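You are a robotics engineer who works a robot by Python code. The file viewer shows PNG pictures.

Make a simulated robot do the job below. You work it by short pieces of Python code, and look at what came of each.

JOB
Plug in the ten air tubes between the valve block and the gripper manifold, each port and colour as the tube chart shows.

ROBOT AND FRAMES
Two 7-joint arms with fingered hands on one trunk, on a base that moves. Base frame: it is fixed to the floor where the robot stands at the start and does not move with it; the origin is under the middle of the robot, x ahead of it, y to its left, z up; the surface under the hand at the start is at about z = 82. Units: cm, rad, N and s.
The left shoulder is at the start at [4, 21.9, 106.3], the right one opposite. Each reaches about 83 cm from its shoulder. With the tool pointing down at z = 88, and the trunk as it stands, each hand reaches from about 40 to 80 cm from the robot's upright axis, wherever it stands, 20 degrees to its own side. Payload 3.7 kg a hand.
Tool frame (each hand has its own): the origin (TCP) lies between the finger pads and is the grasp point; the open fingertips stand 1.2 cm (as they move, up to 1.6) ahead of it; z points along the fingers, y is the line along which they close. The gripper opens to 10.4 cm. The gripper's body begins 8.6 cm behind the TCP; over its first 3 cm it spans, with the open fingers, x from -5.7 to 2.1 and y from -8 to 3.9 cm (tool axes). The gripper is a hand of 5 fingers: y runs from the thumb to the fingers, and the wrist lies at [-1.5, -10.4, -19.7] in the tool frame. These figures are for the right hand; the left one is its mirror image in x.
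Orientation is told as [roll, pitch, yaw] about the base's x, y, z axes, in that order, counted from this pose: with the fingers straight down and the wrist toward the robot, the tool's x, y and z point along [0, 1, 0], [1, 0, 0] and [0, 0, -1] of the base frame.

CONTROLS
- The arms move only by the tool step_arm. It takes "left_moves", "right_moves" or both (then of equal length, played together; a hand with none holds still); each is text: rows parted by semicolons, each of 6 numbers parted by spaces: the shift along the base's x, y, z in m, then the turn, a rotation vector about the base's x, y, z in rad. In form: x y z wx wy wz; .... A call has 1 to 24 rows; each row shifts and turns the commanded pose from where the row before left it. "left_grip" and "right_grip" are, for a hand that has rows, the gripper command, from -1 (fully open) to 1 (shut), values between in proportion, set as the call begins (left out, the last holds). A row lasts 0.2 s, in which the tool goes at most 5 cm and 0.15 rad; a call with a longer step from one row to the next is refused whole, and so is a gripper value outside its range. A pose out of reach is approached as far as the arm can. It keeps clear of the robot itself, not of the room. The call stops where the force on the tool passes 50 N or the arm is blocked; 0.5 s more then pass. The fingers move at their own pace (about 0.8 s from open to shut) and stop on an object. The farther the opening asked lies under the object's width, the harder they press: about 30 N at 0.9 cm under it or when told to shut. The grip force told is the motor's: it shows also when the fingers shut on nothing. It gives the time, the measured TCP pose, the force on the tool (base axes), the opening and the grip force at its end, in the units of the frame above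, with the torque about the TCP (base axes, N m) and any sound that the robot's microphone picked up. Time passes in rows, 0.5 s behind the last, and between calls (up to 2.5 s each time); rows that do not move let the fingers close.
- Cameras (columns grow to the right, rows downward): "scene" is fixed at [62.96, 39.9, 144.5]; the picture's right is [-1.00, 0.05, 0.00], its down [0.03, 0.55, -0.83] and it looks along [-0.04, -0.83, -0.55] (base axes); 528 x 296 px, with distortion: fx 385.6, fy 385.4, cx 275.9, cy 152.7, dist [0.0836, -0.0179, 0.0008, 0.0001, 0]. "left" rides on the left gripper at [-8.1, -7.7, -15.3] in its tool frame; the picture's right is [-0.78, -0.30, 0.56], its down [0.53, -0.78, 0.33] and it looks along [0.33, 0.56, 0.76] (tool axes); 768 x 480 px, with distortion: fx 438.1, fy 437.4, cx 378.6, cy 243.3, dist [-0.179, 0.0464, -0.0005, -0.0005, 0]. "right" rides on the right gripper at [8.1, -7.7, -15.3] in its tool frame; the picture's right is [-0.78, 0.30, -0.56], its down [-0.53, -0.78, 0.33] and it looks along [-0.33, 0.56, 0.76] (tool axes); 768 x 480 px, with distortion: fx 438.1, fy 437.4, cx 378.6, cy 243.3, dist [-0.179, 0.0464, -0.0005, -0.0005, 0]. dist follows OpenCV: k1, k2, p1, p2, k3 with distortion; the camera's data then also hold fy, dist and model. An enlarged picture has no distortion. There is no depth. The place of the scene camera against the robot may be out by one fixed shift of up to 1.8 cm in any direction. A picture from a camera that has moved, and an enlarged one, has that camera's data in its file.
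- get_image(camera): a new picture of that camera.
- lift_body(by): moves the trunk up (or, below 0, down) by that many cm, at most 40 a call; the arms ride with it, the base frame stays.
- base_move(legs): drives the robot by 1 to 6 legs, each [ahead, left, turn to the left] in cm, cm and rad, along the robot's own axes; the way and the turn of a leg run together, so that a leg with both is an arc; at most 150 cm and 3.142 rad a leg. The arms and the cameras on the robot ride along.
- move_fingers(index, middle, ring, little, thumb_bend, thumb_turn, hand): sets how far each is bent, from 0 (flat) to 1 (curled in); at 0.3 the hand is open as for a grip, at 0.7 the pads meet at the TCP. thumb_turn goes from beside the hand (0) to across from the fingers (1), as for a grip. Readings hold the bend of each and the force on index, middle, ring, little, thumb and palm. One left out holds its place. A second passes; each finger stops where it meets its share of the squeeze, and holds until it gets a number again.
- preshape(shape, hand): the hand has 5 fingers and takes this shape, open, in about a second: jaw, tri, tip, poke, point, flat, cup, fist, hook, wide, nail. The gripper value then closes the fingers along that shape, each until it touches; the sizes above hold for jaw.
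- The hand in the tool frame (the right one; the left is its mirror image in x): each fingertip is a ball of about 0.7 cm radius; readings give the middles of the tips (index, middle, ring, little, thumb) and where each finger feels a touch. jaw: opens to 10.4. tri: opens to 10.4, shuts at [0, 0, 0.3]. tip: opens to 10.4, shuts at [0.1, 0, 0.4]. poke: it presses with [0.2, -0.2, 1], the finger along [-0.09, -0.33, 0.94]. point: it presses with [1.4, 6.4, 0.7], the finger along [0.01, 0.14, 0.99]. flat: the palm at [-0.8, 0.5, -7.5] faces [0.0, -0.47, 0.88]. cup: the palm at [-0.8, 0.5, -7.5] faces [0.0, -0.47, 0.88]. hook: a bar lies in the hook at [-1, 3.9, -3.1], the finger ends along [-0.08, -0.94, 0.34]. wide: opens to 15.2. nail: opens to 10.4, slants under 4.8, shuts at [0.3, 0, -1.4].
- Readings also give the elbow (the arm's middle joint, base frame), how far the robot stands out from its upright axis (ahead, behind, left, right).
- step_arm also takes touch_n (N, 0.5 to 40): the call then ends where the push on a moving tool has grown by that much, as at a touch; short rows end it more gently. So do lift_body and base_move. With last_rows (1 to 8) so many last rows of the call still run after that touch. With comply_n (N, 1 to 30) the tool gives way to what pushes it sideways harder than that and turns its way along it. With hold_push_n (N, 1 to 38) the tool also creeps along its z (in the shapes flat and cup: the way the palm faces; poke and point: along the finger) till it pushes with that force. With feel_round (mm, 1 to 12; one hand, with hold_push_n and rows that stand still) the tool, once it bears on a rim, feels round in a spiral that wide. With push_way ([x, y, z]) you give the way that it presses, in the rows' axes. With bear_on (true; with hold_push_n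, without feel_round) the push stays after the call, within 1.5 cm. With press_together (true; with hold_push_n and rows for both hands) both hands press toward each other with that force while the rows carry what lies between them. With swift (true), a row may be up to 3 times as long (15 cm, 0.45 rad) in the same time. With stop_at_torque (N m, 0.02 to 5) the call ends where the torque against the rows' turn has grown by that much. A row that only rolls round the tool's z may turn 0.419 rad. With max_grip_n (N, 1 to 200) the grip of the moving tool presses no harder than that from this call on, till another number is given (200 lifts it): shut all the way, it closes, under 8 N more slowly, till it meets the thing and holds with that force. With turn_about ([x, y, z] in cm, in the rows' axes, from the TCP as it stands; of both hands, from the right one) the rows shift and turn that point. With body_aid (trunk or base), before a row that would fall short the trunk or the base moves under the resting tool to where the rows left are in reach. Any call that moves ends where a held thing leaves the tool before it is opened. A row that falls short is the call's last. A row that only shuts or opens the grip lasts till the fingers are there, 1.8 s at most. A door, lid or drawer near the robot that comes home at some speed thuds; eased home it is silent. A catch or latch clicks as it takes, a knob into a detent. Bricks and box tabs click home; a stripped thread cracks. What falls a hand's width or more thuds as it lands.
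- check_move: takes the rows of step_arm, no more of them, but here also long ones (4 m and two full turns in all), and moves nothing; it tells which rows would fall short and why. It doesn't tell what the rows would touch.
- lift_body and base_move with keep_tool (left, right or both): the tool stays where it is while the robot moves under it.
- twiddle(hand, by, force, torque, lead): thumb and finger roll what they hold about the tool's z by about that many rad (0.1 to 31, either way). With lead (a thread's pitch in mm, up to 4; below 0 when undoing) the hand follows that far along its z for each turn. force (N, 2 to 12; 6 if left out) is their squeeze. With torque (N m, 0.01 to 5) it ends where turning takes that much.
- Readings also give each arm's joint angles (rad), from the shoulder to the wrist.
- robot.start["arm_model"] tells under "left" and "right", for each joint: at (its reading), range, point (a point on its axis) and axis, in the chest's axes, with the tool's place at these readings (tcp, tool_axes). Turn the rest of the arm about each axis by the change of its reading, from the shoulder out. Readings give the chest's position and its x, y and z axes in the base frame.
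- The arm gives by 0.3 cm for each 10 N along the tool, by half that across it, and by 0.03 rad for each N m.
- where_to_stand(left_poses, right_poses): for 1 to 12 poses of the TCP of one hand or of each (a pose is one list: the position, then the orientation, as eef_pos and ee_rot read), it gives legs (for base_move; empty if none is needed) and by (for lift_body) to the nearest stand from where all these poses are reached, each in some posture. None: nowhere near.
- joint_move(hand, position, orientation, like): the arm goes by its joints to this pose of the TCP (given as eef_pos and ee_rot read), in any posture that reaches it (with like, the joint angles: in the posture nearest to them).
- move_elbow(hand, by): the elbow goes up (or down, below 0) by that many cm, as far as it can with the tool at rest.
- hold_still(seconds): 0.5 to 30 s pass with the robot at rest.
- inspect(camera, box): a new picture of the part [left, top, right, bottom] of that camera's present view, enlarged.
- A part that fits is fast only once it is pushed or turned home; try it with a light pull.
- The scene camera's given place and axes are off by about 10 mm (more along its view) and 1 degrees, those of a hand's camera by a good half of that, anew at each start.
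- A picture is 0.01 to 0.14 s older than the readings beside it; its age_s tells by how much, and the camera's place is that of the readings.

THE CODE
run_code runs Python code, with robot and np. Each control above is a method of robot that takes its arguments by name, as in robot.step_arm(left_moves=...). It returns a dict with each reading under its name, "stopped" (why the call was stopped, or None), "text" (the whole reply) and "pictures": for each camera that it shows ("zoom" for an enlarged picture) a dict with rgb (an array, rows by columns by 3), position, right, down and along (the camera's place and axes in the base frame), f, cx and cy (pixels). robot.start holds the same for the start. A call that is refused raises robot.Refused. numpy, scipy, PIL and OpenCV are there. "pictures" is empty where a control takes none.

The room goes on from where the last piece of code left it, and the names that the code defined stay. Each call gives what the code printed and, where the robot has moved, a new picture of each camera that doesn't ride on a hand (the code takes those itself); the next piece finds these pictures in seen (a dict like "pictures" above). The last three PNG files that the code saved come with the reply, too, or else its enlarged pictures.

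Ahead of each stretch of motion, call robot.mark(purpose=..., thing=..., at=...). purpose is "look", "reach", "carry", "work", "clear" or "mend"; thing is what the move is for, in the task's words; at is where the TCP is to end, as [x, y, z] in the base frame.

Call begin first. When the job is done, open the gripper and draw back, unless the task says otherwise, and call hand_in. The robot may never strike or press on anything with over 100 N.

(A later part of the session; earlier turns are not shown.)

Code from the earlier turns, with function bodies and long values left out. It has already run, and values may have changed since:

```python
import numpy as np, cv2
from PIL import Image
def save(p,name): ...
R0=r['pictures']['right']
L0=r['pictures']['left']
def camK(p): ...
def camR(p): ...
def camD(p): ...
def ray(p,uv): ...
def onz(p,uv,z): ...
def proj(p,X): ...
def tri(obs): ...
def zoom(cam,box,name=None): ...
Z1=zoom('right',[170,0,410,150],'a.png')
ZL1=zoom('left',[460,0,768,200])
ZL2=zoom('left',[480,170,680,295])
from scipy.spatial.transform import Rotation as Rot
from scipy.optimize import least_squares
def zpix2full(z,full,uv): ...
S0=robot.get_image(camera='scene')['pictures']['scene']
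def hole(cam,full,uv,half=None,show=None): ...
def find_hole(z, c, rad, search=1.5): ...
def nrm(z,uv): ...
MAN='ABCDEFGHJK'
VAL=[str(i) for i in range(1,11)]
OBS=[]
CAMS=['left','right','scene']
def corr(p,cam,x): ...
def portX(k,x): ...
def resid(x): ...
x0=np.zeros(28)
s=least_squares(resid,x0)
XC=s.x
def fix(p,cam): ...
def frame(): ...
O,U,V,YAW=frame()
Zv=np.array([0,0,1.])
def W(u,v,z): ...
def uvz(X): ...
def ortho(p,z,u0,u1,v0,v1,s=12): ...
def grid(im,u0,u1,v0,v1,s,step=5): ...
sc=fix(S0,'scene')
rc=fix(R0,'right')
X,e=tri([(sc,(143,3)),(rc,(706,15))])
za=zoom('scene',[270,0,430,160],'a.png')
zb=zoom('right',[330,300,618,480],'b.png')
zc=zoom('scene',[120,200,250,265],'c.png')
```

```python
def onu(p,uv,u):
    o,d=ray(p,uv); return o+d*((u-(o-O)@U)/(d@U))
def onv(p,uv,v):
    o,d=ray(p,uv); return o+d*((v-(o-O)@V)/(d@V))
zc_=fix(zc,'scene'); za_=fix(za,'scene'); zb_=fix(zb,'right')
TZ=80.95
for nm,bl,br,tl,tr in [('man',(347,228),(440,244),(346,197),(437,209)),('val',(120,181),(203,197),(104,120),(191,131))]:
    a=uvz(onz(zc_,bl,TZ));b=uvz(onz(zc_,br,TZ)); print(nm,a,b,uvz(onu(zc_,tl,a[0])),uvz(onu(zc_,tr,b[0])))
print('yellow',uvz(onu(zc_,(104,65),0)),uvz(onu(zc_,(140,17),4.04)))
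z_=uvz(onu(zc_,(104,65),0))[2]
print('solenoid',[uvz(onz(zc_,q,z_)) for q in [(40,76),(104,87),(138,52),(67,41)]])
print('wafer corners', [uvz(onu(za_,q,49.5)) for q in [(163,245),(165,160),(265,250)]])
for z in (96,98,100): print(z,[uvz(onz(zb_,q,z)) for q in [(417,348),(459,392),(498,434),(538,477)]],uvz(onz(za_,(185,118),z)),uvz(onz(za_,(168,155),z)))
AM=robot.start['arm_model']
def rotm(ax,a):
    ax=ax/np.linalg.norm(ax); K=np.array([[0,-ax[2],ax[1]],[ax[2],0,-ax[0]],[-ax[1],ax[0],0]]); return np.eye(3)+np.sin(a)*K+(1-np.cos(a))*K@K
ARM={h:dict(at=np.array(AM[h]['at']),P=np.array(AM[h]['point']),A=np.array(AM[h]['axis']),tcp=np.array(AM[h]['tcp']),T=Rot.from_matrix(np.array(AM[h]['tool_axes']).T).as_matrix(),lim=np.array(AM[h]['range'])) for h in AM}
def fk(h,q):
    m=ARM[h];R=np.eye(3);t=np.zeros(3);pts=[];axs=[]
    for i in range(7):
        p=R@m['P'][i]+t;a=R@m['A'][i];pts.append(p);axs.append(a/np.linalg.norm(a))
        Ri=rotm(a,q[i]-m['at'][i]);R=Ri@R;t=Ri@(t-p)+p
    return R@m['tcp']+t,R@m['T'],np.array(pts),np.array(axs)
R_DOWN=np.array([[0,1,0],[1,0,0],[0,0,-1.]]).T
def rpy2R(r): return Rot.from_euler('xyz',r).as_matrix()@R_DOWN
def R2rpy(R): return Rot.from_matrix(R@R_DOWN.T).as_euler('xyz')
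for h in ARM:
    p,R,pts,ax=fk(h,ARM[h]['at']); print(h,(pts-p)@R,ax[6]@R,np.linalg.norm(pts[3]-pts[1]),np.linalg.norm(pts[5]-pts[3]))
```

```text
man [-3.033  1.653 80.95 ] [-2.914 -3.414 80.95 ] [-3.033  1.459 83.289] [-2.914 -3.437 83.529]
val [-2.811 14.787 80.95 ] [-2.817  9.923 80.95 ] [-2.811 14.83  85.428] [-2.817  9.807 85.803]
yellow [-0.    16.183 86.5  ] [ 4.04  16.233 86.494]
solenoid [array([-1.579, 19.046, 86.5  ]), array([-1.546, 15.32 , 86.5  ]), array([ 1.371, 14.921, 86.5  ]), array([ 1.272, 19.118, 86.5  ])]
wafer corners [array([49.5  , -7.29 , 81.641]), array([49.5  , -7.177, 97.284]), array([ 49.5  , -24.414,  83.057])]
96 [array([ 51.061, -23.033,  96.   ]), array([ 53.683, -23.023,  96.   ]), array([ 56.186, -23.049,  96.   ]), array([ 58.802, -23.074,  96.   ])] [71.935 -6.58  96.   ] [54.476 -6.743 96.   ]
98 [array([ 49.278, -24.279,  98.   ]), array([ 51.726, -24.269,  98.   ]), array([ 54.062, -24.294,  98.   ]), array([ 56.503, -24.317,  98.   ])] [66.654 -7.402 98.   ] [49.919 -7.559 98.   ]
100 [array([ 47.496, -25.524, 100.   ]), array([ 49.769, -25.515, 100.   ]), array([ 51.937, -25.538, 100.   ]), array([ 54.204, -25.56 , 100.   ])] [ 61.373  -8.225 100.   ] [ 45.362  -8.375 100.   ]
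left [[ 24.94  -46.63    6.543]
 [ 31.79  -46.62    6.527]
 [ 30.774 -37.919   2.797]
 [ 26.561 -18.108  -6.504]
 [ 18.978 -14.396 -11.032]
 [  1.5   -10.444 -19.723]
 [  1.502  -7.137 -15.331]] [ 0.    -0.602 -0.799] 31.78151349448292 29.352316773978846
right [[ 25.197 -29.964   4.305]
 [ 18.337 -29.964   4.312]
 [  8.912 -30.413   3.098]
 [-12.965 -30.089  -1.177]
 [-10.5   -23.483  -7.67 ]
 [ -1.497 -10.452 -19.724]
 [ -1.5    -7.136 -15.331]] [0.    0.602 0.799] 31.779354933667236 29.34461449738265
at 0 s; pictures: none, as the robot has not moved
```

```python
D=np.pi/180
def unit(a): a=np.array(a,float); return a/np.linalg.norm(a)
def toolR(h,a,y,th):
    a=unit(a); y=unit(np.array(y)-a*(a@y))
    if h=='right': b=np.cross(y,a); x=-np.sin(th)*a+np.cos(th)*b
    else: b=np.cross(a,y); x=np.sin(th)*a-np.cos(th)*b
    return np.array([x,y,np.cos(th)*a+np.sin(th)*b]).T
SG={'right':1,'left':-1}
def pickR(h,th,phi=0,a=None):
    a=SG[h]*U if a is None else a
    return toolR(h,a,np.cos(phi)*V-np.sin(phi)*Zv,th)
def insR(h,th,psi): return toolR(h,-Zv,SG[h]*np.sin(psi)*U+np.cos(psi)*V,th)
def ik(h,p,R,q0,it=60,wn=0.15):
    m=ARM[h];lo,hi=m['lim'].T;q=np.array(q0,float);mid=(lo+hi)/2;rg=(hi-lo)/2
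    for k in range(it):
        pp,RR,pts,ax=fk(h,q)
        e=np.r_[(p-pp)/20,Rot.from_matrix(R@RR.T).as_rotvec()]
        J=np.r_[np.cross(ax,pp-pts).T/20,ax.T]
        Ji=J.T@np.linalg.inv(J@J.T+0.003*np.eye(6))
        g=-((q-mid)/rg)**5*wn if k<it-12 else 0*q
        dq=Ji@e+(np.eye(7)-Ji@J)@g
        n=np.abs(dq).max(); q=np.clip(q+dq*min(1,0.4/max(n,1e-9)),lo,hi)
    pp,RR,pts,ax=fk(h,q)
    return q,np.linalg.norm(p-pp)+20*Rot.from_matrix(R@RR.T).magnitude(),pts
def tochest(st,p,R):
    Rc=rotm(Zv,YAW+st[2]); c=W(st[0],st[1],st[3]); return Rc.T@(p-c),Rc.T@R
Q0={'right':np.array([0.35,0.9,0.2,1.5,1.0,-1.0,0.4]),'left':np.array([0.35,0.9,-0.2,1.5,1.0,-1.0,1.0])}
print(ARM['left']['at'],ARM['right']['at'])
rng=np.random.default_rng(0)
def allik(h,p,R,n=12):
    lo,hi=ARM[h]['lim'].T; out=[]
    for i in range(n):
        q,e,pts=ik(h,p,R,lo+(hi-lo)*rng.uniform(0.15,0.85,7))
        if e<0.3 and not any(np.abs(q-o[0]).max()<0.3 for o in out): out.append((q,np.minimum(q-lo,hi-q).min(),pts[3]))
    return out
st=(18,-64,0,108)
for nm,h,p,R in [('pickR near','right',W(36,-30,82),pickR('right',50*D)),('pickR far','right',W(36,6,82),pickR('right',50*D)),('pickL near','left',W(0,-30,82),pickR('left',50*D)),('pickL far','left',W(0,6,82),pickR('left',50*D)),
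   ('V8 30','right',W(28,13,89),insR('right',50*D,30*D)),('V3 30','left',W(8,13,89),insR('left',50*D,30*D)),('mD 80','left',W(12,0,86),insR('left',50*D,80*D)),('mG 80','right',W(24,0,86),insR('right',50*D,80*D))]:
    print(nm)
    for o in allik(h,*tochest(st,p,R)): print('   ',o[0].round(2),round(o[1],2),o[2].round(0))
```

```text
[ 1.976 -0.105 -1.201  1.108  1.171 -1.802  1.123] [ 0.355  1.709  0.451  1.984  1.755 -1.661  0.471]
pickR near
    [-0.06 -0.23 -0.56  2.37 -1.09 -1.75 -0.34] 0.14 [  4. -13. -31.]
    [ 1.95  0.15 -2.34  2.37 -2.03  1.7  -1.14] 0.14 [ 34. -25.  11.]
    [ 1.88  0.21 -2.28  2.37  1.07 -1.79  1.95] 0.14 [ 34. -27.   8.]
pickR far
    [ 1.06 -0.16 -0.32  0.71  2.56  1.3  -3.  ] 0.0 [ 32. -16. -14.]
    [ 1.08 -0.11 -0.5   0.71 -0.43 -1.33  0.2 ] 0.29 [ 32. -17. -13.]
    [ 1.41  0.08 -1.61  0.71  0.57 -1.3   0.61] 0.48 [ 35. -22.  -5.]
    [ 1.04 -0.24 -0.1   0.71 -0.79 -1.24  0.06] 0.16 [ 31. -14. -14.]
    [ 1.19  0.01 -0.94  0.71 -0.02 -1.37  0.37] 0.41 [ 34. -20. -11.]
pickL near
    [ 1.89  0.19 -2.28  2.36  1.09 -1.79  1.96] 0.15 [34. 27.  9.]
    [-0.05 -0.24 -0.58  2.36 -1.11 -1.75 -0.34] 0.15 [  4.  14. -31.]
pickL far
    [ 1.43  0.06 -1.69  0.7   0.64 -1.29  0.64] 0.46 [35. 22. -5.]
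    [ 1.13 -0.06 -0.7   0.7  -0.25 -1.36  0.28] 0.34 [ 33.  19. -12.]
    [ 1.06 -0.18 -0.29  0.7   2.52  1.29 -3.  ] 0.0 [ 32.  16. -14.]
    [ 1.24  0.03 -1.1   0.7   0.12 -1.37  0.43] 0.43 [ 34.  21. -10.]
    [ 1.05 -0.22 -0.2   0.7  -0.7  -1.27  0.1 ] 0.19 [ 32.  15. -14.]
V8 30
    [ 1.48  0.38 -1.68  0.91 -2.08  0.45 -1.41] 0.78 [ 34. -32.  -3.]
    [ 1.31  0.36 -1.27  0.91  0.89 -0.59  1.53] 0.77 [ 33. -31.  -7.]
    [ 1.01  0.01 -0.15  0.91  0.31 -0.88  0.92] 0.41 [ 32. -22. -15.]
    [ 1.35  0.37 -1.38  0.91 -2.21  0.55 -1.56] 0.66 [ 34. -31.  -6.]
V3 30
    [ 1.01 -0.01 -0.13  0.91  0.28 -0.89  0.91] 0.39 [ 32.  22. -15.]
    [ 1.15  0.26 -0.82  0.91  0.67 -0.74  1.31] 0.66 [ 33.  29. -12.]
    [ 1.15 -0.4   0.85  0.91  2.86  0.89 -2.81] 0.0 [ 32.  11. -11.]
mD 80
    [ 0.65 -0.28 -0.45  1.37  2.31  1.52 -1.1 ] 0.12 [ 24.  12. -23.]
    [ 0.7  -0.2  -0.56  1.37 -0.72 -1.59  2.11] 0.2 [ 25.  15. -23.]
    [ 1.69  0.06 -2.11  1.37 -2.31  1.52  0.07] 0.46 [36. 22.  3.]
    [ 1.77  0.   -2.24  1.37  0.95 -1.44 -3.  ] 0.0 [35. 21.  5.]
mG 80
    [ 0.69 -0.19 -0.55  1.39 -0.72 -1.59  2.1 ] 0.21 [ 25. -15. -23.]
    [ 1.57  0.13 -1.92  1.39 -2.48  1.62 -0.03] 0.38 [ 36. -24.  -1.]
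    [ 1.77  0.02 -2.24  1.39  0.94 -1.43 -3.  ] 0.01 [ 35. -21.   5.]
at 0 s; pictures: none, as the robot has not moved
```

```python
robot.mark(purpose='reach',thing='red air tube between the blocks',at=[float(x) for x in W(36.3,6.1,82)])
r=robot.preshape(shape='tip',hand='left')
r=robot.preshape(shape='tip',hand='right')
print(r['text']); ST=r
zoom('scene',[280,20,440,170],'a.png')
save(robot.get_image(camera='left')['pictures']['left'],'b.png')
```

```text
time_s: 1.8
left_eef_pos: [50.73, -10.19, 112.62]
left_ee_rot: [0.002, 0.002, 0.003]
left_contact_force: [0.3, 0.4, -0.2]
left_torque: [-0.01, 0.03, -0.02]
left_opening: 10.41
left_grip_force: 0.0
left_shape: tip
left_bend: [0.3, 0.93, 0.95, 0.96, 0.3, 0.97]
left_finger forces: [0.1, 0.0, 0.1, 0.0, 0.0, 0.0]
left_fingertips: [[0.07, 5.89, 0.19], [0.9, -0.38, -4.69], [2.53, -0.75, -5.5], [3.59, -0.78, -6.09], [0.01, -6.05, 0.2]]
left_joint angles: [1.977, -0.106, -1.201, 1.105, 1.171, -1.801, 1.121]
left_elbow: [32.38, 16.72, 119.26]
right_eef_pos: [34.05, -40.52, 110.34]
right_ee_rot: [0.002, 0.002, 0.0]
right_contact_force: [0.7, 0.0, -0.4]
right_torque: [-0.01, 0.02, -0.03]
right_opening: 10.33
right_grip_force: 0.2
right_shape: tip
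right_bend: [0.31, 0.9, 0.92, 0.92, 0.3, 0.97]
right_finger forces: [0.1, 0.1, 0.1, 0.0, 0.1, 0.0]
right_fingertips: [[0.02, 5.76, 0.25], [-0.89, -0.43, -4.25], [-2.5, -0.73, -5.03], [-3.6, -0.91, -5.56], [0.15, -5.87, 0.18]]
right_joint angles: [0.356, 1.707, 0.45, 1.984, 1.754, -1.662, 0.471]
right_elbow: [3.8, -53.21, 111.95]
trunk travel left (down, up): [-30.0, 17.1]
robot x, y, heading: [-0.16, 0.3, 0.004]
stands out: [57.5, 39.9, 27.6, 60.3]
chest position: [0.03, -0.33, 106.16]
chest axes: [[1.0, 0.0, -0.0009], [0.0, 1.0, 0.0025], [0.0009, -0.0025, 1.0]]
at 2 s; pictures: scene, a.png, b.png
```

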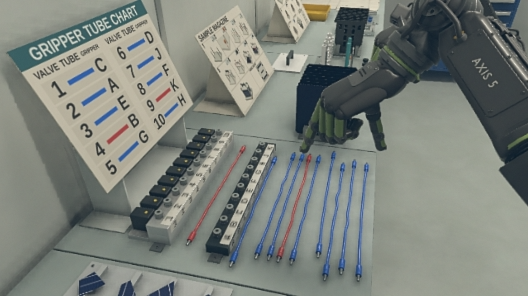

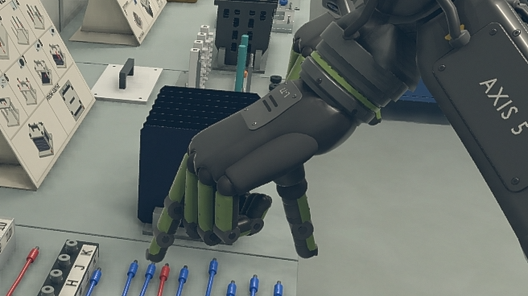

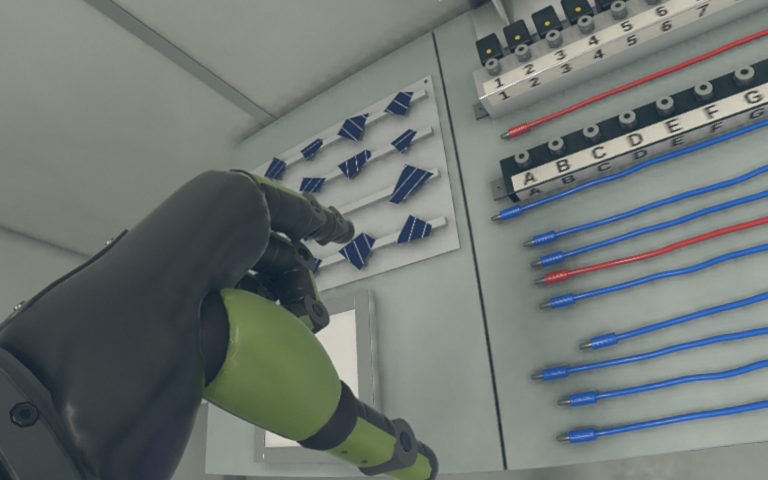

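```python
zh=fix(zoom('scene',[300,90,388,155]),'scene')
im=cv2.resize(zh['rgb'],None,fx=2,fy=2,interpolation=cv2.INTER_CUBIC)
im=np.clip(im.astype(float)*1.6,0,255).astype(np.uint8)
pL=np.array(ST['left_eef_pos']);RL=rpy2R(ST['left_ee_rot'])
for t in ST['left_fingertips']:
    q=proj(zh,pL+RL@np.array(t))[0]*2; cv2.circle(im,(int(q[0]),int(q[1])),int(0.7*2*zh['f']/62),(255,0,0),1)
for x,col in ((4.3,(255,255,0)),):
  for y in range(-4,7,2):
    for z in range(-10,1,2):
        q=proj(zh,pL+RL@np.array([x,y,z]))[0]*2; cv2.circle(im,(int(q[0]),int(q[1])),2,col,-1); cv2.putText(im,f'{y},{z}',(int(q[0])+3,int(q[1])),0,0.35,col,1)
Image.fromarray(im).save('a.png')
zl=zoom('left',[180,150,420,380]); Image.fromarray(np.clip(zl['rgb']*1.8,0,255).astype(np.uint8)).save('b.png')
```

```text
at 2 s; pictures: a.png, b.png
```

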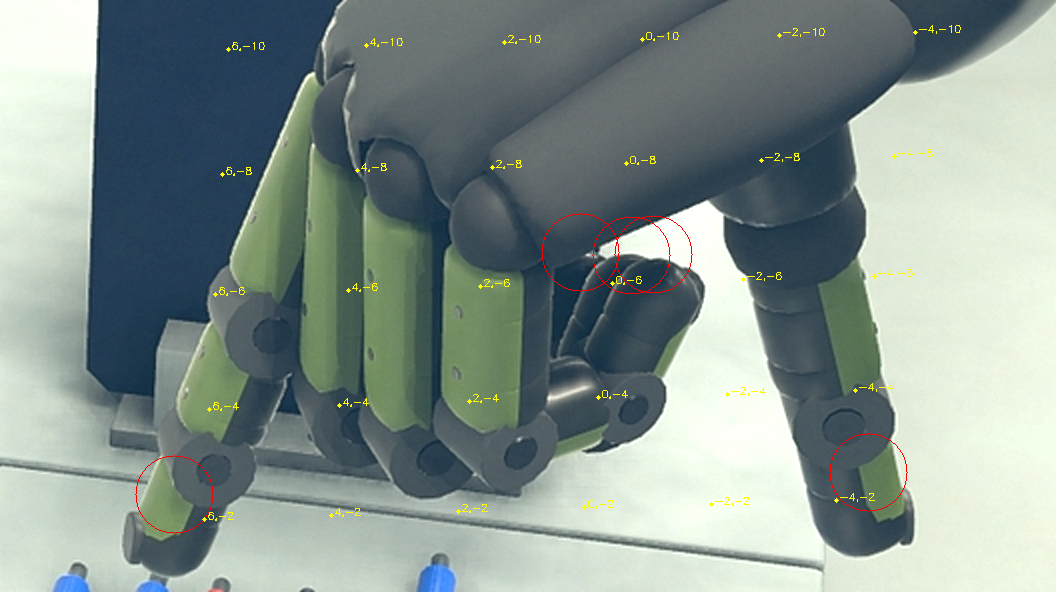

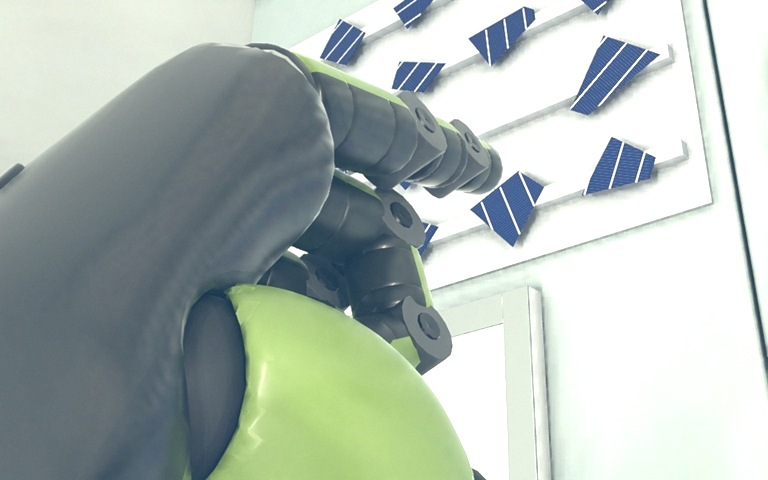

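```python
QN=np.array([1.0,0.3,-0.9,1.4,0.3,-1.3,0.8])
def wrist_of(h,p,R): return p+R@np.array([-1.5*SG[h],-10.45,-19.72])
def score(st,poses,verbose=False):
    out=[]
    for nm,h,p,R in poses:
        pc,Rc=tochest(st,p,R); q,e,pts=ik(h,pc,Rc,QN,it=40)
        lo,hi=ARM[h]['lim'].T; mg=np.minimum(q-lo,hi-q); mg[3]=min(q[3]-0.35,hi[3]-q[3])
        out.append(mg.min()-e)
        if verbose: print(nm,q.round(2),round(e,2),'elbow',uvz(rotm(Zv,YAW+st[2])@pts[3]+W(st[0],st[1],st[3])).round(0))
    return min(out)
th=55*D
poses=[('pR','right',W(36.3,5.4,82.6),pickR('right',th)),('pL','left',W(0,5.4,82.6),pickR('left',th)),('v4','right',W(12,13,90),insR('right',th,50*D)),('mB','left',W(4,0,87),insR('left',th,50*D))]
res=[]
for ur in (6,10,14,18):
  for vr in (-58,-61):
    for hd in (0,0.1,0.2):
      for z in (112,117):
        res.append((score((ur,vr,hd,z),poses),ur,vr,hd,z))
res.sort(reverse=True)
for r_ in res[:10]: print(np.round(r_,2))
score(res[0][1:],poses,True)
```

```text
[  0.41  10.   -58.     0.   112.  ]
[  0.4  14.  -58.    0.1 112. ]
[  0.39  10.   -58.     0.   117.  ]
[  0.36  14.   -58.     0.1  117.  ]
[  0.36  10.   -61.     0.   112.  ]
[  0.35  18.   -58.     0.2  112.  ]
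[  0.35  18.   -58.     0.1  112.  ]
[  0.34  14.   -58.     0.   112.  ]
[  0.33  18.   -58.     0.1  117.  ]
[  0.32  18.   -61.     0.1  112.  ]
pR [ 1.07  0.47 -1.13  1.31  0.25 -1.46  0.54] 0.0 elbow [ 44. -28.  99.]
pL [ 1.16  0.05 -1.25  1.01  0.21 -1.57  0.68] 0.0 elbow [-12. -25. 100.]
v4 [ 0.81  0.01 -0.63  1.26 -0.21 -1.06  1.91] 0.0 elbow [ 31. -30.  92.]
mB [ 0.41  0.14 -0.58  1.86 -0.31 -1.24  1.84] 0.0 elbow [-15. -40.  84.]
at 2 s; pictures: none, as the robot has not moved
```

```python
LOG=[]
def upd(r):
    global ST
    ST=r; LOG.append({k:v for k,v in r.items() if k not in('pictures',)}); return r
def stand_now():
    x,y,hd=ST['robot x, y, heading']; c=uvz([x,y,0]); return (c[0],c[1],hd-YAW,ST['chest position'][2])
def drive(u,v,hd=0,**kw):
    x,y,h0=ST['robot x, y, heading']; T=W(u,v,0); d=rotm(Zv,-h0)@(T-np.array([x,y,0])); t=YAW+hd-h0
    if abs(t)>1e-4:
        Vm=np.array([[np.sin(t),-(1-np.cos(t))],[1-np.cos(t),np.sin(t)]])/t; d=np.linalg.solve(Vm,d[:2])
    r=upd(robot.base_move(legs=[[float(d[0]),float(d[1]),float(t)]],**kw)); print('drive',r['stopped'],np.round(stand_now(),2)); return r
def pose(h): return np.array(ST[h+'_eef_pos']),rpy2R(ST[h+'_ee_rot'])
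def show(hs=('left','right')):
    for h in hs:
        p,R=pose(h); print(h,'uvz',uvz(p).round(2),'F',ST[h+'_contact_force'],'T',ST[h+'_torque'],'open',ST[h+'_opening'],'grip',ST[h+'_grip_force'],'q',np.round(ST[h+'_joint angles'],2),'elbow',uvz(ST[h+'_elbow']).round(0))
robot.mark(purpose='reach',thing='red air tube between the blocks',at=[float(x) for x in W(36.3,5.6,82.5)])
upd(robot.lift_body(by=11))
drive(12,-59,0)
print(ST['text'])
save(robot.get_image(camera='left')['pictures']['left'],'a.png')
save(robot.get_image(camera='right')['pictures']['right'],'b.png')
```

```text
drive None [ 12.18 -58.91  -0.   117.17]
time_s: 5.9
left_eef_pos: [58.94, -39.65, 123.71]
left_ee_rot: [0.003, 0.001, -0.29]
left_contact_force: [0.0, 0.7, 0.2]
left_torque: [-0.01, -0.01, -0.02]
left_opening: 10.41
left_grip_force: 0.0
left_shape: tip
left_bend: [0.3, 0.93, 0.95, 0.96, 0.3, 0.97]
left_finger forces: [0.0, 0.1, 0.0, 0.0, 0.1, 0.0]
left_fingertips: [[0.07, 5.89, 0.19], [0.9, -0.38, -4.69], [2.53, -0.75, -5.5], [3.59, -0.78, -6.09], [0.01, -6.05, 0.2]]
left_joint angles: [1.974, -0.103, -1.196, 1.112, 1.168, -1.808, 1.122]
left_elbow: [49.41, -8.67, 130.33]
right_eef_pos: [34.28, -64.08, 121.45]
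right_ee_rot: [0.002, 0.003, -0.292]
right_contact_force: [0.4, 0.1, -0.1]
right_torque: [0.02, 0.0, -0.03]
right_opening: 10.41
right_grip_force: 0.0
right_shape: tip
right_bend: [0.3, 0.93, 0.95, 0.96, 0.3, 0.97]
right_finger forces: [0.1, 0.0, 0.0, 0.1, 0.0, 0.1]
right_fingertips: [[0.0, 5.85, 0.17], [-0.93, -0.44, -4.68], [-2.53, -0.73, -5.49], [-3.6, -0.84, -6.16], [0.01, -6.0, 0.17]]
right_joint angles: [0.356, 1.709, 0.45, 1.986, 1.758, -1.662, 0.473]
right_elbow: [1.76, -67.66, 123.09]
trunk travel left (down, up): [-41.0, 6.1]
robot x, y, heading: [13.29, -15.4, -0.29]
stands out: [57.6, 33.7, 27.5, 60.4]
chest position: [13.47, -15.86, 117.17]
chest axes: [[0.9579, -0.2872, -0.0019], [0.2872, 0.9579, 0.0032], [0.0009, -0.0036, 1.0]]
at 6 s; pictures: scene, a.png, b.png
```

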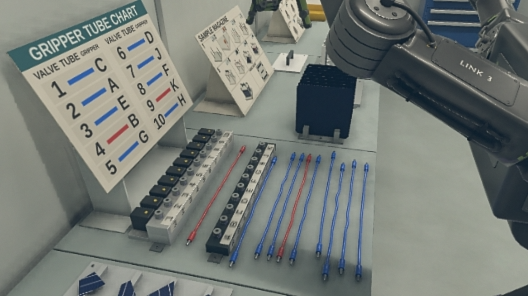

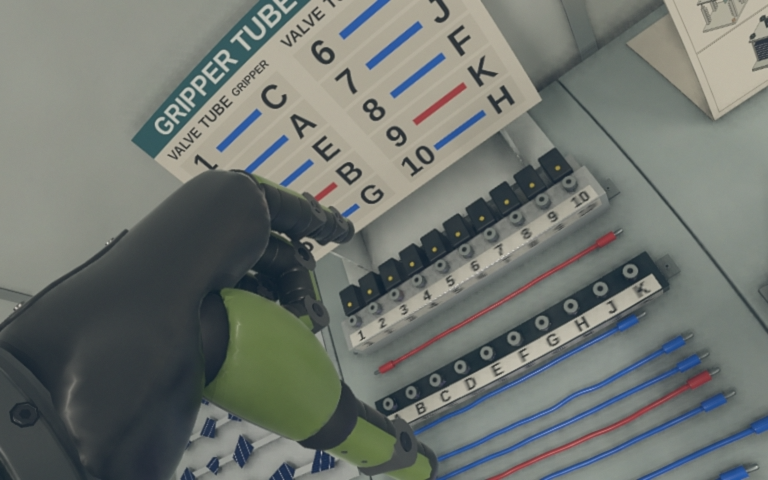

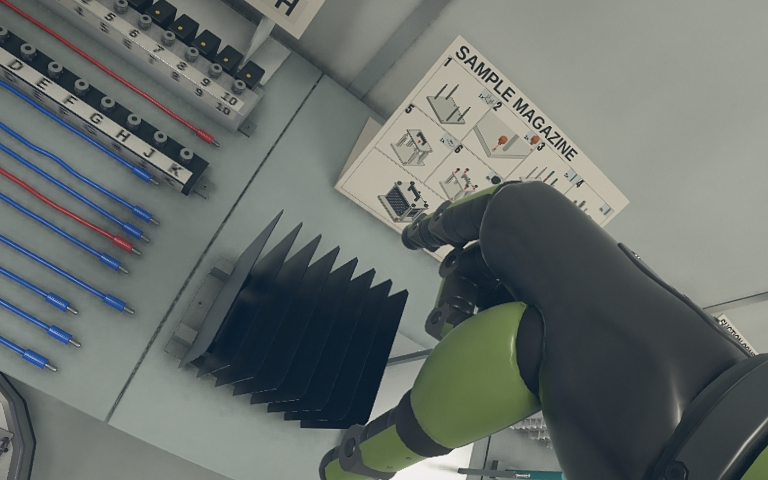

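```python
def tiny(): Image.fromarray(np.zeros((8,8,3),np.uint8)).save('t.png')
def img(cam): return robot.get_image(camera=cam)['pictures'][cam]
def inview(full,cam,X,m=6):
    f=fix(full,cam); c=camR(f)@(X-f['position'])
    if c[2]<3 or np.hypot(c[0],c[1])>1.4*c[2]: return None
    uv=proj(f,X)[0]; H,W_=full['rgb'].shape[:2]
    return uv if (m<uv[0]<W_-m and m<uv[1]<H-m) else None
def zoom_at(cam,full,X,mag=6):
    uv=proj(fix(full,cam),X)[0]; H,W_=full['rgb'].shape[:2]; w=W_/mag;h=H/mag
    l=min(max(uv[0]-w/2,0),W_-w); t=min(max(uv[1]-h/2,0),H-h)
    return zoom(cam,[l,t,l+w,t+h])
PLUGGED=set()
def observe_ports(cam,keys=None,add=True,search=3,full=None):
    full=full or img(cam); todo=[k for k in (keys or list(MAN)+VAL) if k not in PLUGGED and inview(full,cam,portX(k,XC)) is not None]; out={}
    while todo:
        k0=todo[0]; X0=portX(k0,XC); dep=np.linalg.norm(X0-full['position'])
        nxt=[k for k in todo[:3] if (k in MAN)==(k0 in MAN) and np.linalg.norm(portX(k,XC)-X0)<8.5]
        z=zoom_at(cam,full,np.mean([portX(k,XC) for k in nxt],0),mag=float(np.clip(dep/10,2,6))); zf=fix(z,cam); H,W_=z['rgb'].shape[:2]
        for k in list(todo):
            X=portX(k,XC); c=proj(zf,X)[0]; d=(X-zf['position'])@zf['along']; rad=0.36*z['f']/d
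            if 1.5*rad<c[0]<W_-1.5*rad and 1.5*rad<c[1]<H-1.5*rad or k==k0:
                todo.remove(k); hh=find_hole(z,c,rad,search=search)
                if hh is None: continue
                out[k]=(hh[:2]-c)*d/z['f']
                if add: OBS.append((cam,{q:np.array(z[q]) for q in('position','right','down','along')},k,nrm(z,hh)))
    return out
for cam in ('left','right'):
    o=observe_ports(cam,search=4); print(cam,{k:v.round(2).tolist() for k,v in o.items()})
def views():
    keys=[];idx=[]
    for cam,p,k,n in OBS:
        kk=(cam,)+tuple(np.round(p['position'],2))
        if kk not in keys: keys.append(kk)
        idx.append(keys.index(kk))
    return keys,np.array(idx)
def calib(verbose=True):
    global XC,O,U,V,YAW
    keys,idx=views(); nv=len(keys)
    def res(x):
        r=[]; cache={}
        for (cam,p,k,n),i in zip(OBS,idx):
            if i not in cache:
                R,o=corr(p,cam,x); e=x[28+6*i:34+6*i]; cache[i]=(Rot.from_rotvec(e[:3]).as_matrix()@R,o+e[3:])
            R,o=cache[i]; c=R@(portX(k,x)-o); r+=list((c[:2]/c[2]-n)/0.0004)
        for i,(sr,st) in enumerate([(0.007,0.5),(0.007,0.5),(0.012,1.0)]):
            r+=list(x[6*i:6*i+3]/sr)+list(x[6*i+3:6*i+6]/st)
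        for i in range(nv):
            e=x[28+6*i:34+6*i]; sc_=0.01 if keys[i][0]=='scene' else 1
            r+=list(e[:3]/(0.0008*sc_))+list(e[3:]/(0.025*sc_))
        return np.array(r)
    s=least_squares(res,np.r_[XC,np.zeros(6*nv)],loss='soft_l1',f_scale=2.0,x_scale='jac'); XC=s.x[:28]
    O,U,V,YAW=frame()
    if verbose:
        print(XC[:18].reshape(3,6)); print(XC[18:].reshape(2,5)); print('rms',np.sqrt(np.mean(s.fun[:2*len(OBS)]**2)),'max',np.abs(s.fun[:2*len(OBS)]).max(),'sd',np.sqrt(np.diag(np.linalg.inv(s.jac.T@s.jac)))[18:23])
        e=s.x[28:].reshape(-1,6); print('view rot(mrad)',(np.linalg.norm(e[:,:3],axis=1)*1000).round(1),'pos',np.linalg.norm(e[:,3:],axis=1).round(3))
calib(); tiny()
```

```text
left {'A': [-0.13, 0.27], 'B': [-0.14, 0.27], 'C': [-0.15, 0.28], 'D': [-0.16, 0.28], 'E': [-0.16, 0.28], 'F': [-0.16, 0.28], 'G': [-0.16, 0.28], 'H': [-0.16, 0.28], 'J': [-0.16, 0.28], 'K': [-0.15, 0.28], '1': [-0.11, 0.27], '2': [-0.13, 0.28], '3': [-0.14, 0.28], '4': [-0.14, 0.29], '5': [-0.15, 0.29], '6': [-0.16, 0.29], '7': [-0.16, 0.29], '8': [-0.16, 0.29], '9': [-0.16, 0.29], '10': [-0.16, 0.29]}
right {'E': [-0.63, -0.02], 'F': [-0.62, -0.01], 'G': [-0.6, -0.0], 'H': [-0.58, 0.01], 'J': [-0.56, 0.01], 'K': [-0.54, 0.02], '6': [-0.59, -0.06], '7': [-0.58, -0.05], '8': [-0.56, -0.04], '9': [-0.55, -0.03], '10': [-0.54, -0.02]}
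[[-0.005  0.004  0.004  0.419 -0.239 -0.019]
 [-0.004  0.007 -0.005 -0.395 -0.726 -0.319]
 [-0.004  0.002 -0.001 -0.639  0.234  0.354]]
[[ 73.19  -20.287  85.216  -0.288   4.002]
 [ 85.644 -23.994  87.835  -0.288   4.   ]]
rms 0.17328407371780152 max 0.5810681191115163 sd [0.406 0.395 0.392 0.003 0.014]
view rot(mrad) [0.7 0.7 0.  0.6 0.7] pos [0.012 0.011 0.    0.012 0.011]
at 6 s; pictures: t.png
```

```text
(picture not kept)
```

```python
from scipy.spatial import ConvexHull
from scipy import ndimage
PR,PL=0.65,2.5   # sleeve radius, length
def chroma(rgb,col):
    f=cv2.GaussianBlur(rgb.astype(np.float32),(0,0),0.9); r,g,b=f[...,0],f[...,1],f[...,2]
    return (b-0.5*(r+g))/(r+g+b+40) if col=='blue' else (r-0.5*(g+b))/(r+g+b+40)
CTH={'blue':0.125,'red':0.11}
def edge_pts(z,col):
    c=chroma(z['rgb'],col); m=(c>CTH[col]).astype(np.uint8)
    m=cv2.morphologyEx(m,cv2.MORPH_OPEN,np.ones((3,3),np.uint8))
    cs,_=cv2.findContours(m,cv2.RETR_EXTERNAL,cv2.CHAIN_APPROX_NONE); H,W_=m.shape
    P=[];N=[]
    ms=cv2.GaussianBlur(m.astype(np.float32),(0,0),2.0); gx=cv2.Sobel(ms,cv2.CV_32F,1,0);gy=cv2.Sobel(ms,cv2.CV_32F,0,1)
    for k in cs:
        if len(k)<20: continue
        k=k[:,0]; k=k[(k[:,0]>1)&(k[:,0]<W_-2)&(k[:,1]>1)&(k[:,1]<H-2)]
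        n=-np.c_[gx[k[:,1],k[:,0]],gy[k[:,1],k[:,0]]]; n/=np.linalg.norm(n,axis=1,keepdims=True)+1e-9
        P.append(k+0.5*n);N.append(n)
    return (np.concatenate(P),np.concatenate(N)) if P else (np.zeros((0,2)),np.zeros((0,2)))
ANG=np.linspace(0,2*np.pi,40,endpoint=False)
def pin(z,X):
    c=(np.atleast_2d(X)-z['position'])@camR(z).T; return c[:,:2]/c[:,2:]*z['f']+[z['cx'],z['cy']]
def cyl_poly(z,p0,p1,r):
    a=unit(p1-p0); e1=unit(np.cross(a,[0.37,0.53,0.76]));e2=np.cross(a,e1); ring=r*(np.cos(ANG)[:,None]*e1+np.sin(ANG)[:,None]*e2)
    q=pin(z,np.r_[p0+ring,p1+ring]); hl=ConvexHull(q); return q[hl.vertices],hl.equations
def sdist(eq,P):
    d=P@eq[:,:2].T+eq[:,2]; i=d.argmax(1); return d[np.arange(len(P)),i],eq[i,:2]
def fit_plug(vs,col,c0,a0,prior=None,free_dims=False,gates=(0.7,0.4,0.22,0.12,0.07,0.05),draw=None):
    # vs: list of corrected zoom pictures ; c: sleeve centre, a: axis toward the metal tip
    E=[edge_pts(z,col) for z in vs]; a0=unit(a0); e1=unit(np.cross(a0,[0.37,0.53,0.76]));e2=np.cross(a0,e1)
    def unpack(x): return c0+x[:3],unit(a0+x[3]*e1+x[4]*e2),PR+(x[5] if free_dims else 0),PL+(x[6] if free_dims else 0)
    x=np.zeros(7 if free_dims else 5)
    for g in gates:
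        c,a,r,L=unpack(x); sel=[]
        for z,(P,N) in zip(vs,E):
            s=((c-z['position'])@z['along'])/z['f']
            if len(P)==0: sel.append((P,s)); continue
            d,n=sdist(cyl_poly(z,c-a*L/2,c+a*L/2,r)[1],P); k=(np.abs(d*s)<g)&((n*N).sum(1)>0.88)
            dt,_=sdist(cyl_poly(z,c-a*(L/2+3),c-a*(L/2+0.0),0.3)[1],P); k&=~((np.abs(dt*s)<0.1)&(d*s>0.03))
            Pk=P[k]; st_=max(1,int(0.03/s)); sel.append((Pk[::st_],s))
        def res(x):
            c,a,r,L=unpack(x); out=[]
            for z,(P,s) in zip(vs,sel):
                if len(P): out.append(sdist(cyl_poly(z,c-a*L/2,c+a*L/2,r)[1],P)[0]*s/max(g/3,0.02))
            out.append(x[:3]/1.0); out.append(x[3:5]/0.5)
            if prior is not None: out.append(prior(c,a))
            return np.concatenate(out)
        so=least_squares(res,x,loss='soft_l1',diff_step=None,x_scale=0.1,max_nfev=30); x=so.x
    c,a,r,L=unpack(x)
    info=dict(n=[len(s_[0]) for s_ in sel],rms=[float(np.sqrt(np.mean((sdist(cyl_poly(z,c-a*L/2,c+a*L/2,r)[1],P)[0]*s)**2))) if len(P) else 0 for z,(P,s) in zip(vs,sel)],r=r,L=L)
    if draw: draw_plug(vs,c,a,draw,sel)
    return c,a,info
TIPL,TIPR=1.2,0.3
def draw_plug(vs,c,a,name,sel=None,extra=None,size=300,span=3.2):
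    tiles=[]
    for i,z in enumerate(vs):
        s=((c-z['position'])@z['along'])/z['f']; ctr=pin(z,c+0.6*a)[0]; k=size/(2*span/s)
        M=np.array([[k,0,size/2-k*ctr[0]],[0,k,size/2-k*ctr[1]]]); im=cv2.warpAffine(np.clip(z['rgb']*1.35,0,255).astype(np.uint8),M,(size,size),flags=cv2.INTER_AREA if k<1 else cv2.INTER_CUBIC)
        T=lambda q:((q*k+M[:,2])*16).astype(np.int32)
        cv2.polylines(im,[T(cyl_poly(z,c-a*PL/2,c+a*PL/2,PR)[0])],True,(255,255,0),1,cv2.LINE_AA,4)
        cv2.polylines(im,[T(cyl_poly(z,c+a*PL/2,c+a*(PL/2+TIPL),TIPR)[0])],True,(0,255,0),1,cv2.LINE_AA,4)
        for X in (extra or []): cv2.circle(im,tuple(int(t) for t in T(pin(z,X)[0])),32,(255,0,255),-1,cv2.LINE_AA,4)
        tiles.append(im)
    if name is None: return np.hstack(tiles)
    Image.fromarray(np.hstack(tiles)).save(name)
def look(cams,X,mag=6):
    out=[]
    for cam in cams:
        full=FULLS[cam] if cam in FULLS else img(cam)
        if inview(full,cam,X) is not None: out.append(fix(zoom_at(cam,full,X,mag),cam))
    return out
FULLS={c:img(c) for c in CAMS}
vs=look(CAMS,W(36.3,6.1,82.1)); c,a,inf=fit_plug(vs,'red',W(36.3,6.1,82.1),U,free_dims=True,draw='a.png'); print(uvz(c),a@U,a@V,a[2],inf)
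vs=look(CAMS,W(0,6.1,82.1)); c,a,inf=fit_plug(vs,'red',W(0,6.1,82.1),-U,free_dims=True,draw='b.png'); print(uvz(c),a@U,a@V,a[2],inf)
vs=look(CAMS,W(36,-9.3,82.1)); c,a,inf=fit_plug(vs,'blue',W(36,-9.3,82.1),U,free_dims=True,draw='c.png'); print(uvz(c),a@U,a@V,a[2],inf)
```

```text
[36.101  6.202 81.776] 0.9999046641168761 -0.004039797302011891 -0.01320389014935419 {'n': [244, 155, 55], 'rms': [0.008527163934233773, 0.02292188060552687, 0.041075562708484704], 'r': np.float64(0.5610969821924006), 'L': np.float64(2.3678359071437205)}
[-0.039  6.179 81.886] -0.9961920118417811 0.025498501128416267 -0.08337446841107206 {'n': [206, 107], 'rms': [0.009369735063136962, 0.015281046530095625], 'r': np.float64(0.5655290357204521), 'L': np.float64(2.399285352318656)}
[35.797 -9.151 81.79 ] 0.999919855851147 0.001109780276445455 -0.012611513087629667 {'n': [273, 188, 68], 'rms': [0.010433651911165581, 0.010949660525221993, 0.0340469150822734], 'r': np.float64(0.581504201010281), 'L': np.float64(2.399457373942151)}
at 6 s; pictures: a.png, b.png, c.png
```

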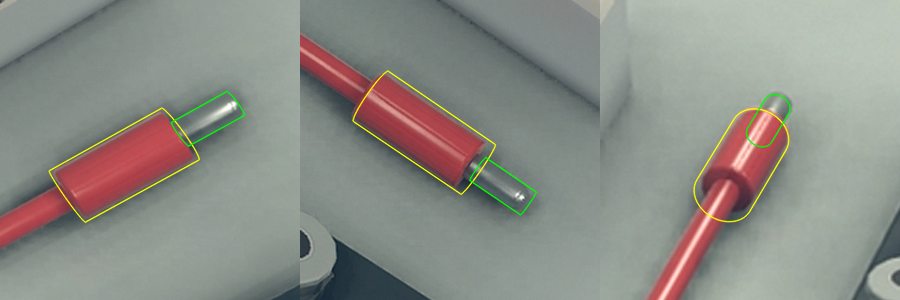

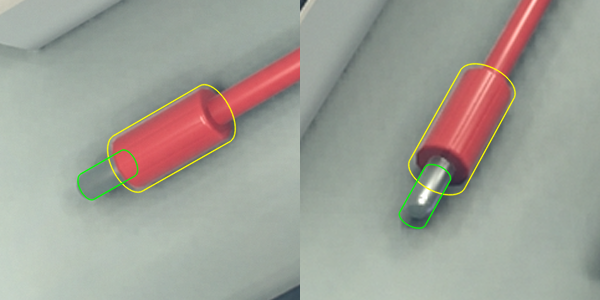

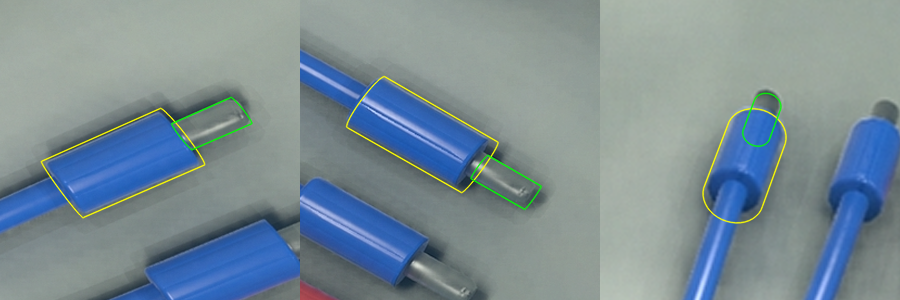

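```python
PR,PL=0.585,2.4
from scipy.interpolate import PchipInterpolator
def dense(p0,R0,wps,round_=3.0):
    P=[np.array(p0,float)]+[np.array(w[0],float) for w in wps]; Rs=[R0]+[w[1] for w in wps]
    pts=[];rts=[]
    for i in range(len(P)-1):
        rv=Rot.from_matrix(Rs[i+1]@Rs[i].T).as_rotvec(); n=max(2,int(max(np.linalg.norm(P[i+1]-P[i])/0.1,np.linalg.norm(rv)/0.003)))
        t=np.arange(n)/n; pts.append(P[i]+t[:,None]*(P[i+1]-P[i])); rts.append((Rot.from_rotvec(t[:,None]*rv)*Rot.from_matrix(Rs[i])).as_quat())
    pts=np.vstack(pts+[P[-1][None]]); q=np.vstack(rts+[Rot.from_matrix(Rs[-1]).as_quat()[None]])
    for i in range(1,len(q)):
        if q[i]@q[i-1]<0: q[i]=-q[i]
    k=min(int(round_/0.1),len(pts)//2-1)
    if len(wps)>1 and k>1:
        def sm(A):
            B=np.vstack([2*A[0]-A[k:0:-1],A,2*A[-1]-A[-2:-k-2:-1]]); return ndimage.uniform_filter1d(B,2*k+1,axis=0)[k:-k]
        pts=sm(pts);q=sm(q)
    return pts,q/np.linalg.norm(q,axis=1,keepdims=True)
def plan(wl=None,wr=None,v=4.0,w=0.13,n=None,round_=3.0,start=None,nmin=1):
    ds={}
    for h,wp in (('left',wl),('right',wr)):
        if wp is None: continue
        p,R=(start or {}).get(h) or pose(h); pts,q=dense(p,R,wp,round_); rr=Rot.from_quat(q)
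        s=np.r_[0,np.cumsum(np.maximum(np.linalg.norm(np.diff(pts,axis=0),axis=1)/v,(rr[1:]*rr[:-1].inv()).magnitude()/w)+1e-9)]
        ds[h]=(pts,q,s)
    S=max(d[2][-1] for d in ds.values())
    N=n or max(nmin,int(np.ceil(S+(1.3 if S>1.5 else 0))))
    wt=np.ones(N)
    if N>=4: wt[0]=wt[-1]=0.5; wt[1]=wt[-2]=0.9
    elif N==3: wt[0]=wt[-1]=0.65
    tt=np.r_[0,np.cumsum(wt)]/wt.sum(); out={}
    for h,(pts,q,s) in ds.items():
        I=lambda A:np.array([np.interp(tt*s[-1],s,A[:,j]) for j in range(A.shape[1])]).T
        pp=I(pts); rr=Rot.from_quat(I(q))
        out[h]=np.c_[np.diff(pp,axis=0)/100,(rr[1:]*rr[:-1].inv()).as_rotvec()]
    return out
def rows(A): return '; '.join(' '.join(f'{x:.6f}' for x in r) for r in A)
def gv(w): return float(np.clip(1-2*w/10.4,-1,1))
def check(pl):
    r=robot.check_move(**{h+'_moves':rows(A[:24]) for h,A in pl.items()}); return r['text']
def run(pl,gl=None,gr=None,hold=0,**kw):
    N=len(next(iter(pl.values())))+hold; pl={h:np.vstack([A,np.zeros((hold,6))]) for h,A in pl.items()}
    for i in range(0,N,24):
        a={h+'_moves':rows(A[i:i+24]) for h,A in pl.items()}
        if gl is not None: a['left_grip']=gl
        if gr is not None: a['right_grip']=gr
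        r=upd(robot.step_arm(**a,**kw))
        if r['stopped']: print('STOPPED',r['stopped']); break
    snd=[l for l in r['text'].split('\n') if not l.startswith(('left_','right_','time_s','trunk travel','robot x','stands out','chest '))]
    if snd: print(snd)
    return r
PINCH=np.array([0,0,0.35])
def at(X,R): return (np.array(X)-R@PINCH,R)
def mark(purpose,thing,X): robot.mark(purpose=purpose,thing=thing,at=[round(float(x),1) for x in X])
th=55*D; RR=pickR('right',th); RL=pickR('left',th)
pr,Rr=pose('right');pl_,Rl=pose('left')
def slerp(Ra,Rb,t): return Rot.from_rotvec(t*Rot.from_matrix(Rb@Ra.T).as_rotvec()).as_matrix()@Ra
wr=[(W(40,-3,106),slerp(Rr,RR,0.55)),at(W(36.1,5.3,89.5),RR)]
wl=[(W(-2,-2,110),slerp(Rl,RL,0.55)),at(W(-9,2,98),RL)]
PLN=plan(wl,wr,round_=8); print(len(PLN['left'])); print(check(PLN)); tiny()
```

```text
14
right hand would fall short: row 11, 12, 13, 14 (row 11: joint 1, 2 at its end (1 is at the shoulder); short by 1.4 cm and 0.017 rad; another posture of the arm reaches the last pose; with body_aid the robot looks for a place from which the rows are in reach)
left fingertips at the last pose, as now bent (base frame): [[83.2, -13.8, 98.3], [76.7, -14.0, 102.8], [76.6, -13.1, 104.4], [76.7, -12.5, 105.5], [71.9, -10.4, 98.3]]
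right fingertips at the last pose, as now bent (base frame): [[73.5, -57.7, 89.8], [68.2, -54.0, 94.3], [67.6, -54.7, 95.9], [67.4, -55.2, 97.1], [62.2, -54.4, 89.7]]
at 6 s; pictures: scene, t.png
```

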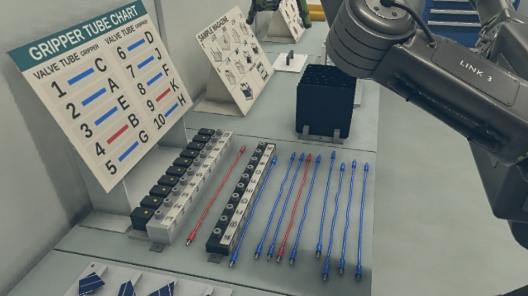

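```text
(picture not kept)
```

```python
def chest(): return np.array(ST['chest position']),Rot.from_matrix(np.array(ST['chest axes']).T).as_matrix()
def emulate(h,A,q=None,ch=None,p=None,R=None,wn=0.02,every=3):
    c,Rc=ch or chest(); q=np.array(ST[h+'_joint angles'] if q is None else q,float)
    if p is None: p,R=pose(h)
    lo,hi=ARM[h]['lim'].T;mid=(lo+hi)/2;rg=(hi-lo)/2; out=[]
    for i,r_ in enumerate(A):
        for k in range(4):
            p=p+r_[:3]*25;R=Rot.from_rotvec(r_[3:]/4).as_matrix()@R
            for it in range(3):
                pp,RR_,pts,ax=fk(h,q); e=np.r_[(Rc.T@(p-c)-pp)/20,Rot.from_matrix(Rc.T@R@RR_.T).as_rotvec()]
                J=np.r_[np.cross(ax,pp-pts).T/20,ax.T];Ji=J.T@np.linalg.inv(J@J.T+0.001*np.eye(6))
                q=np.clip(q+Ji@e+(np.eye(7)-Ji@J)@(-((q-mid)/rg)**5*wn),lo,hi)
        out.append((q.copy(),uvz(Rc@pts[3]+c),np.linalg.norm(e)*20))
        if every and (i%every==every-1 or i==len(A)-1): print(h,i+1,q.round(2),out[-1][1].round(0),round(out[-1][2],2))
    return out
_=emulate('right',PLN['right']); _=emulate('left',PLN['left'])
for mid_ in [(38,-26,106),(36,-20,100),(42,-30,104)]:
    wr=[(W(*mid_),slerp(Rr,RR,0.3)),at(W(36.1,5.3,91),RR)]
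    P2=plan(None,wr,round_=8); print(mid_,check(P2).split('\n')[0]); _=emulate('right',P2['right'],every=5)
tiny()
```

```text
right 3 [ 0.02  1.97  0.42  2.04  1.69 -1.27  0.6 ] [ 63. -53. 130.] 0.0
right 6 [-0.43  2.3   0.53  1.96  1.53 -1.    0.85] [ 57. -44. 136.] 0.0
right 9 [-0.81  2.57  0.65  1.75  1.33 -0.98  1.05] [ 51. -34. 135.] 0.18
right 12 [-1.15  2.57  0.87  1.5   1.04 -1.14  1.1 ] [ 50. -29. 127.] 8.28
right 14 [-1.15  2.57  0.81  1.41  0.99 -1.13  1.18] [ 51. -29. 127.] 16.78
left 3 [ 1.95  0.08 -1.34  1.31  1.23 -1.77  1.12] [-10. -25. 129.] 0.0
left 6 [ 1.93  0.29 -1.49  1.49  1.22 -1.7   1.06] [-17. -26. 128.] 0.0
left 9 [ 1.89  0.45 -1.64  1.58  1.14 -1.61  0.98] [-21. -26. 126.] 0.0
left 12 [ 1.79  0.48 -1.8   1.56  0.96 -1.53  0.94] [-22. -26. 123.] 0.0
left 14 [ 1.72  0.47 -1.86  1.5   0.87 -1.5   0.92] [-22. -26. 121.] 0.0
(38, -26, 106) right hand would fall short: row 12, 13, 14, 15 (row 12: joint 1, 2 at its end (1 is at the shoulder); short by 1.0 cm and 0.017 rad; another posture of the arm reaches the last pose; with body_aid the robot looks for a place from which the rows are in reach)
right 5 [ 0.02  1.99  0.4   2.51  1.51 -1.25  1.08] [ 63. -53. 131.] 0.0
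right 10 [-0.83  2.56  0.65  2.09  1.1  -1.11  1.42] [ 51. -34. 134.] 0.0
right 15 [-1.15  2.57  0.84  1.41  1.01 -1.15  1.14] [ 51. -29. 127.] 15.62
(36, -20, 100) right hand would fall short: row 12, 13, 14, 15 (row 12: joint 1, 2 at its end (1 is at the shoulder); short by 1.3 cm and 0.017 rad; another posture of the arm reaches the last pose; with body_aid the robot looks for a place from which the rows are in reach)
right 5 [-0.05  1.96  0.36  2.39  1.46 -1.18  0.99] [ 63. -52. 130.] 0.0
right 10 [-0.87  2.55  0.64  2.1   1.06 -1.07  1.49] [ 51. -33. 133.] 0.0
right 15 [-1.15  2.57  0.84  1.41  1.01 -1.15  1.14] [ 51. -29. 127.] 15.61
(42, -30, 104) right hand would fall short: row 5, 6, 15, 16 (row 5: joint 4 at its end (1 is at the shoulder); short by 2.6 cm and 0.017 rad; another posture of the arm reaches the last pose; with body_aid the robot looks for a place from which the rows are in reach)
right 5 [ 0.25  1.47  0.36  2.51  1.42 -1.72  0.88] [ 66. -52. 115.] 2.47
right 10 [-0.76  2.44  0.58  2.24  1.03 -1.12  1.45] [ 54. -36. 134.] 0.0
right 15 [-1.15  2.57  0.84  1.48  1.   -1.16  1.16] [ 51. -29. 127.] 12.56
right 16 [-1.15  2.57  0.84  1.41  1.01 -1.15  1.14] [ 51. -29. 127.] 15.61
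at 6 s; pictures: scene, t.png
```

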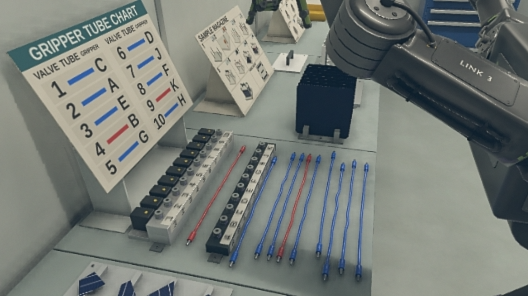

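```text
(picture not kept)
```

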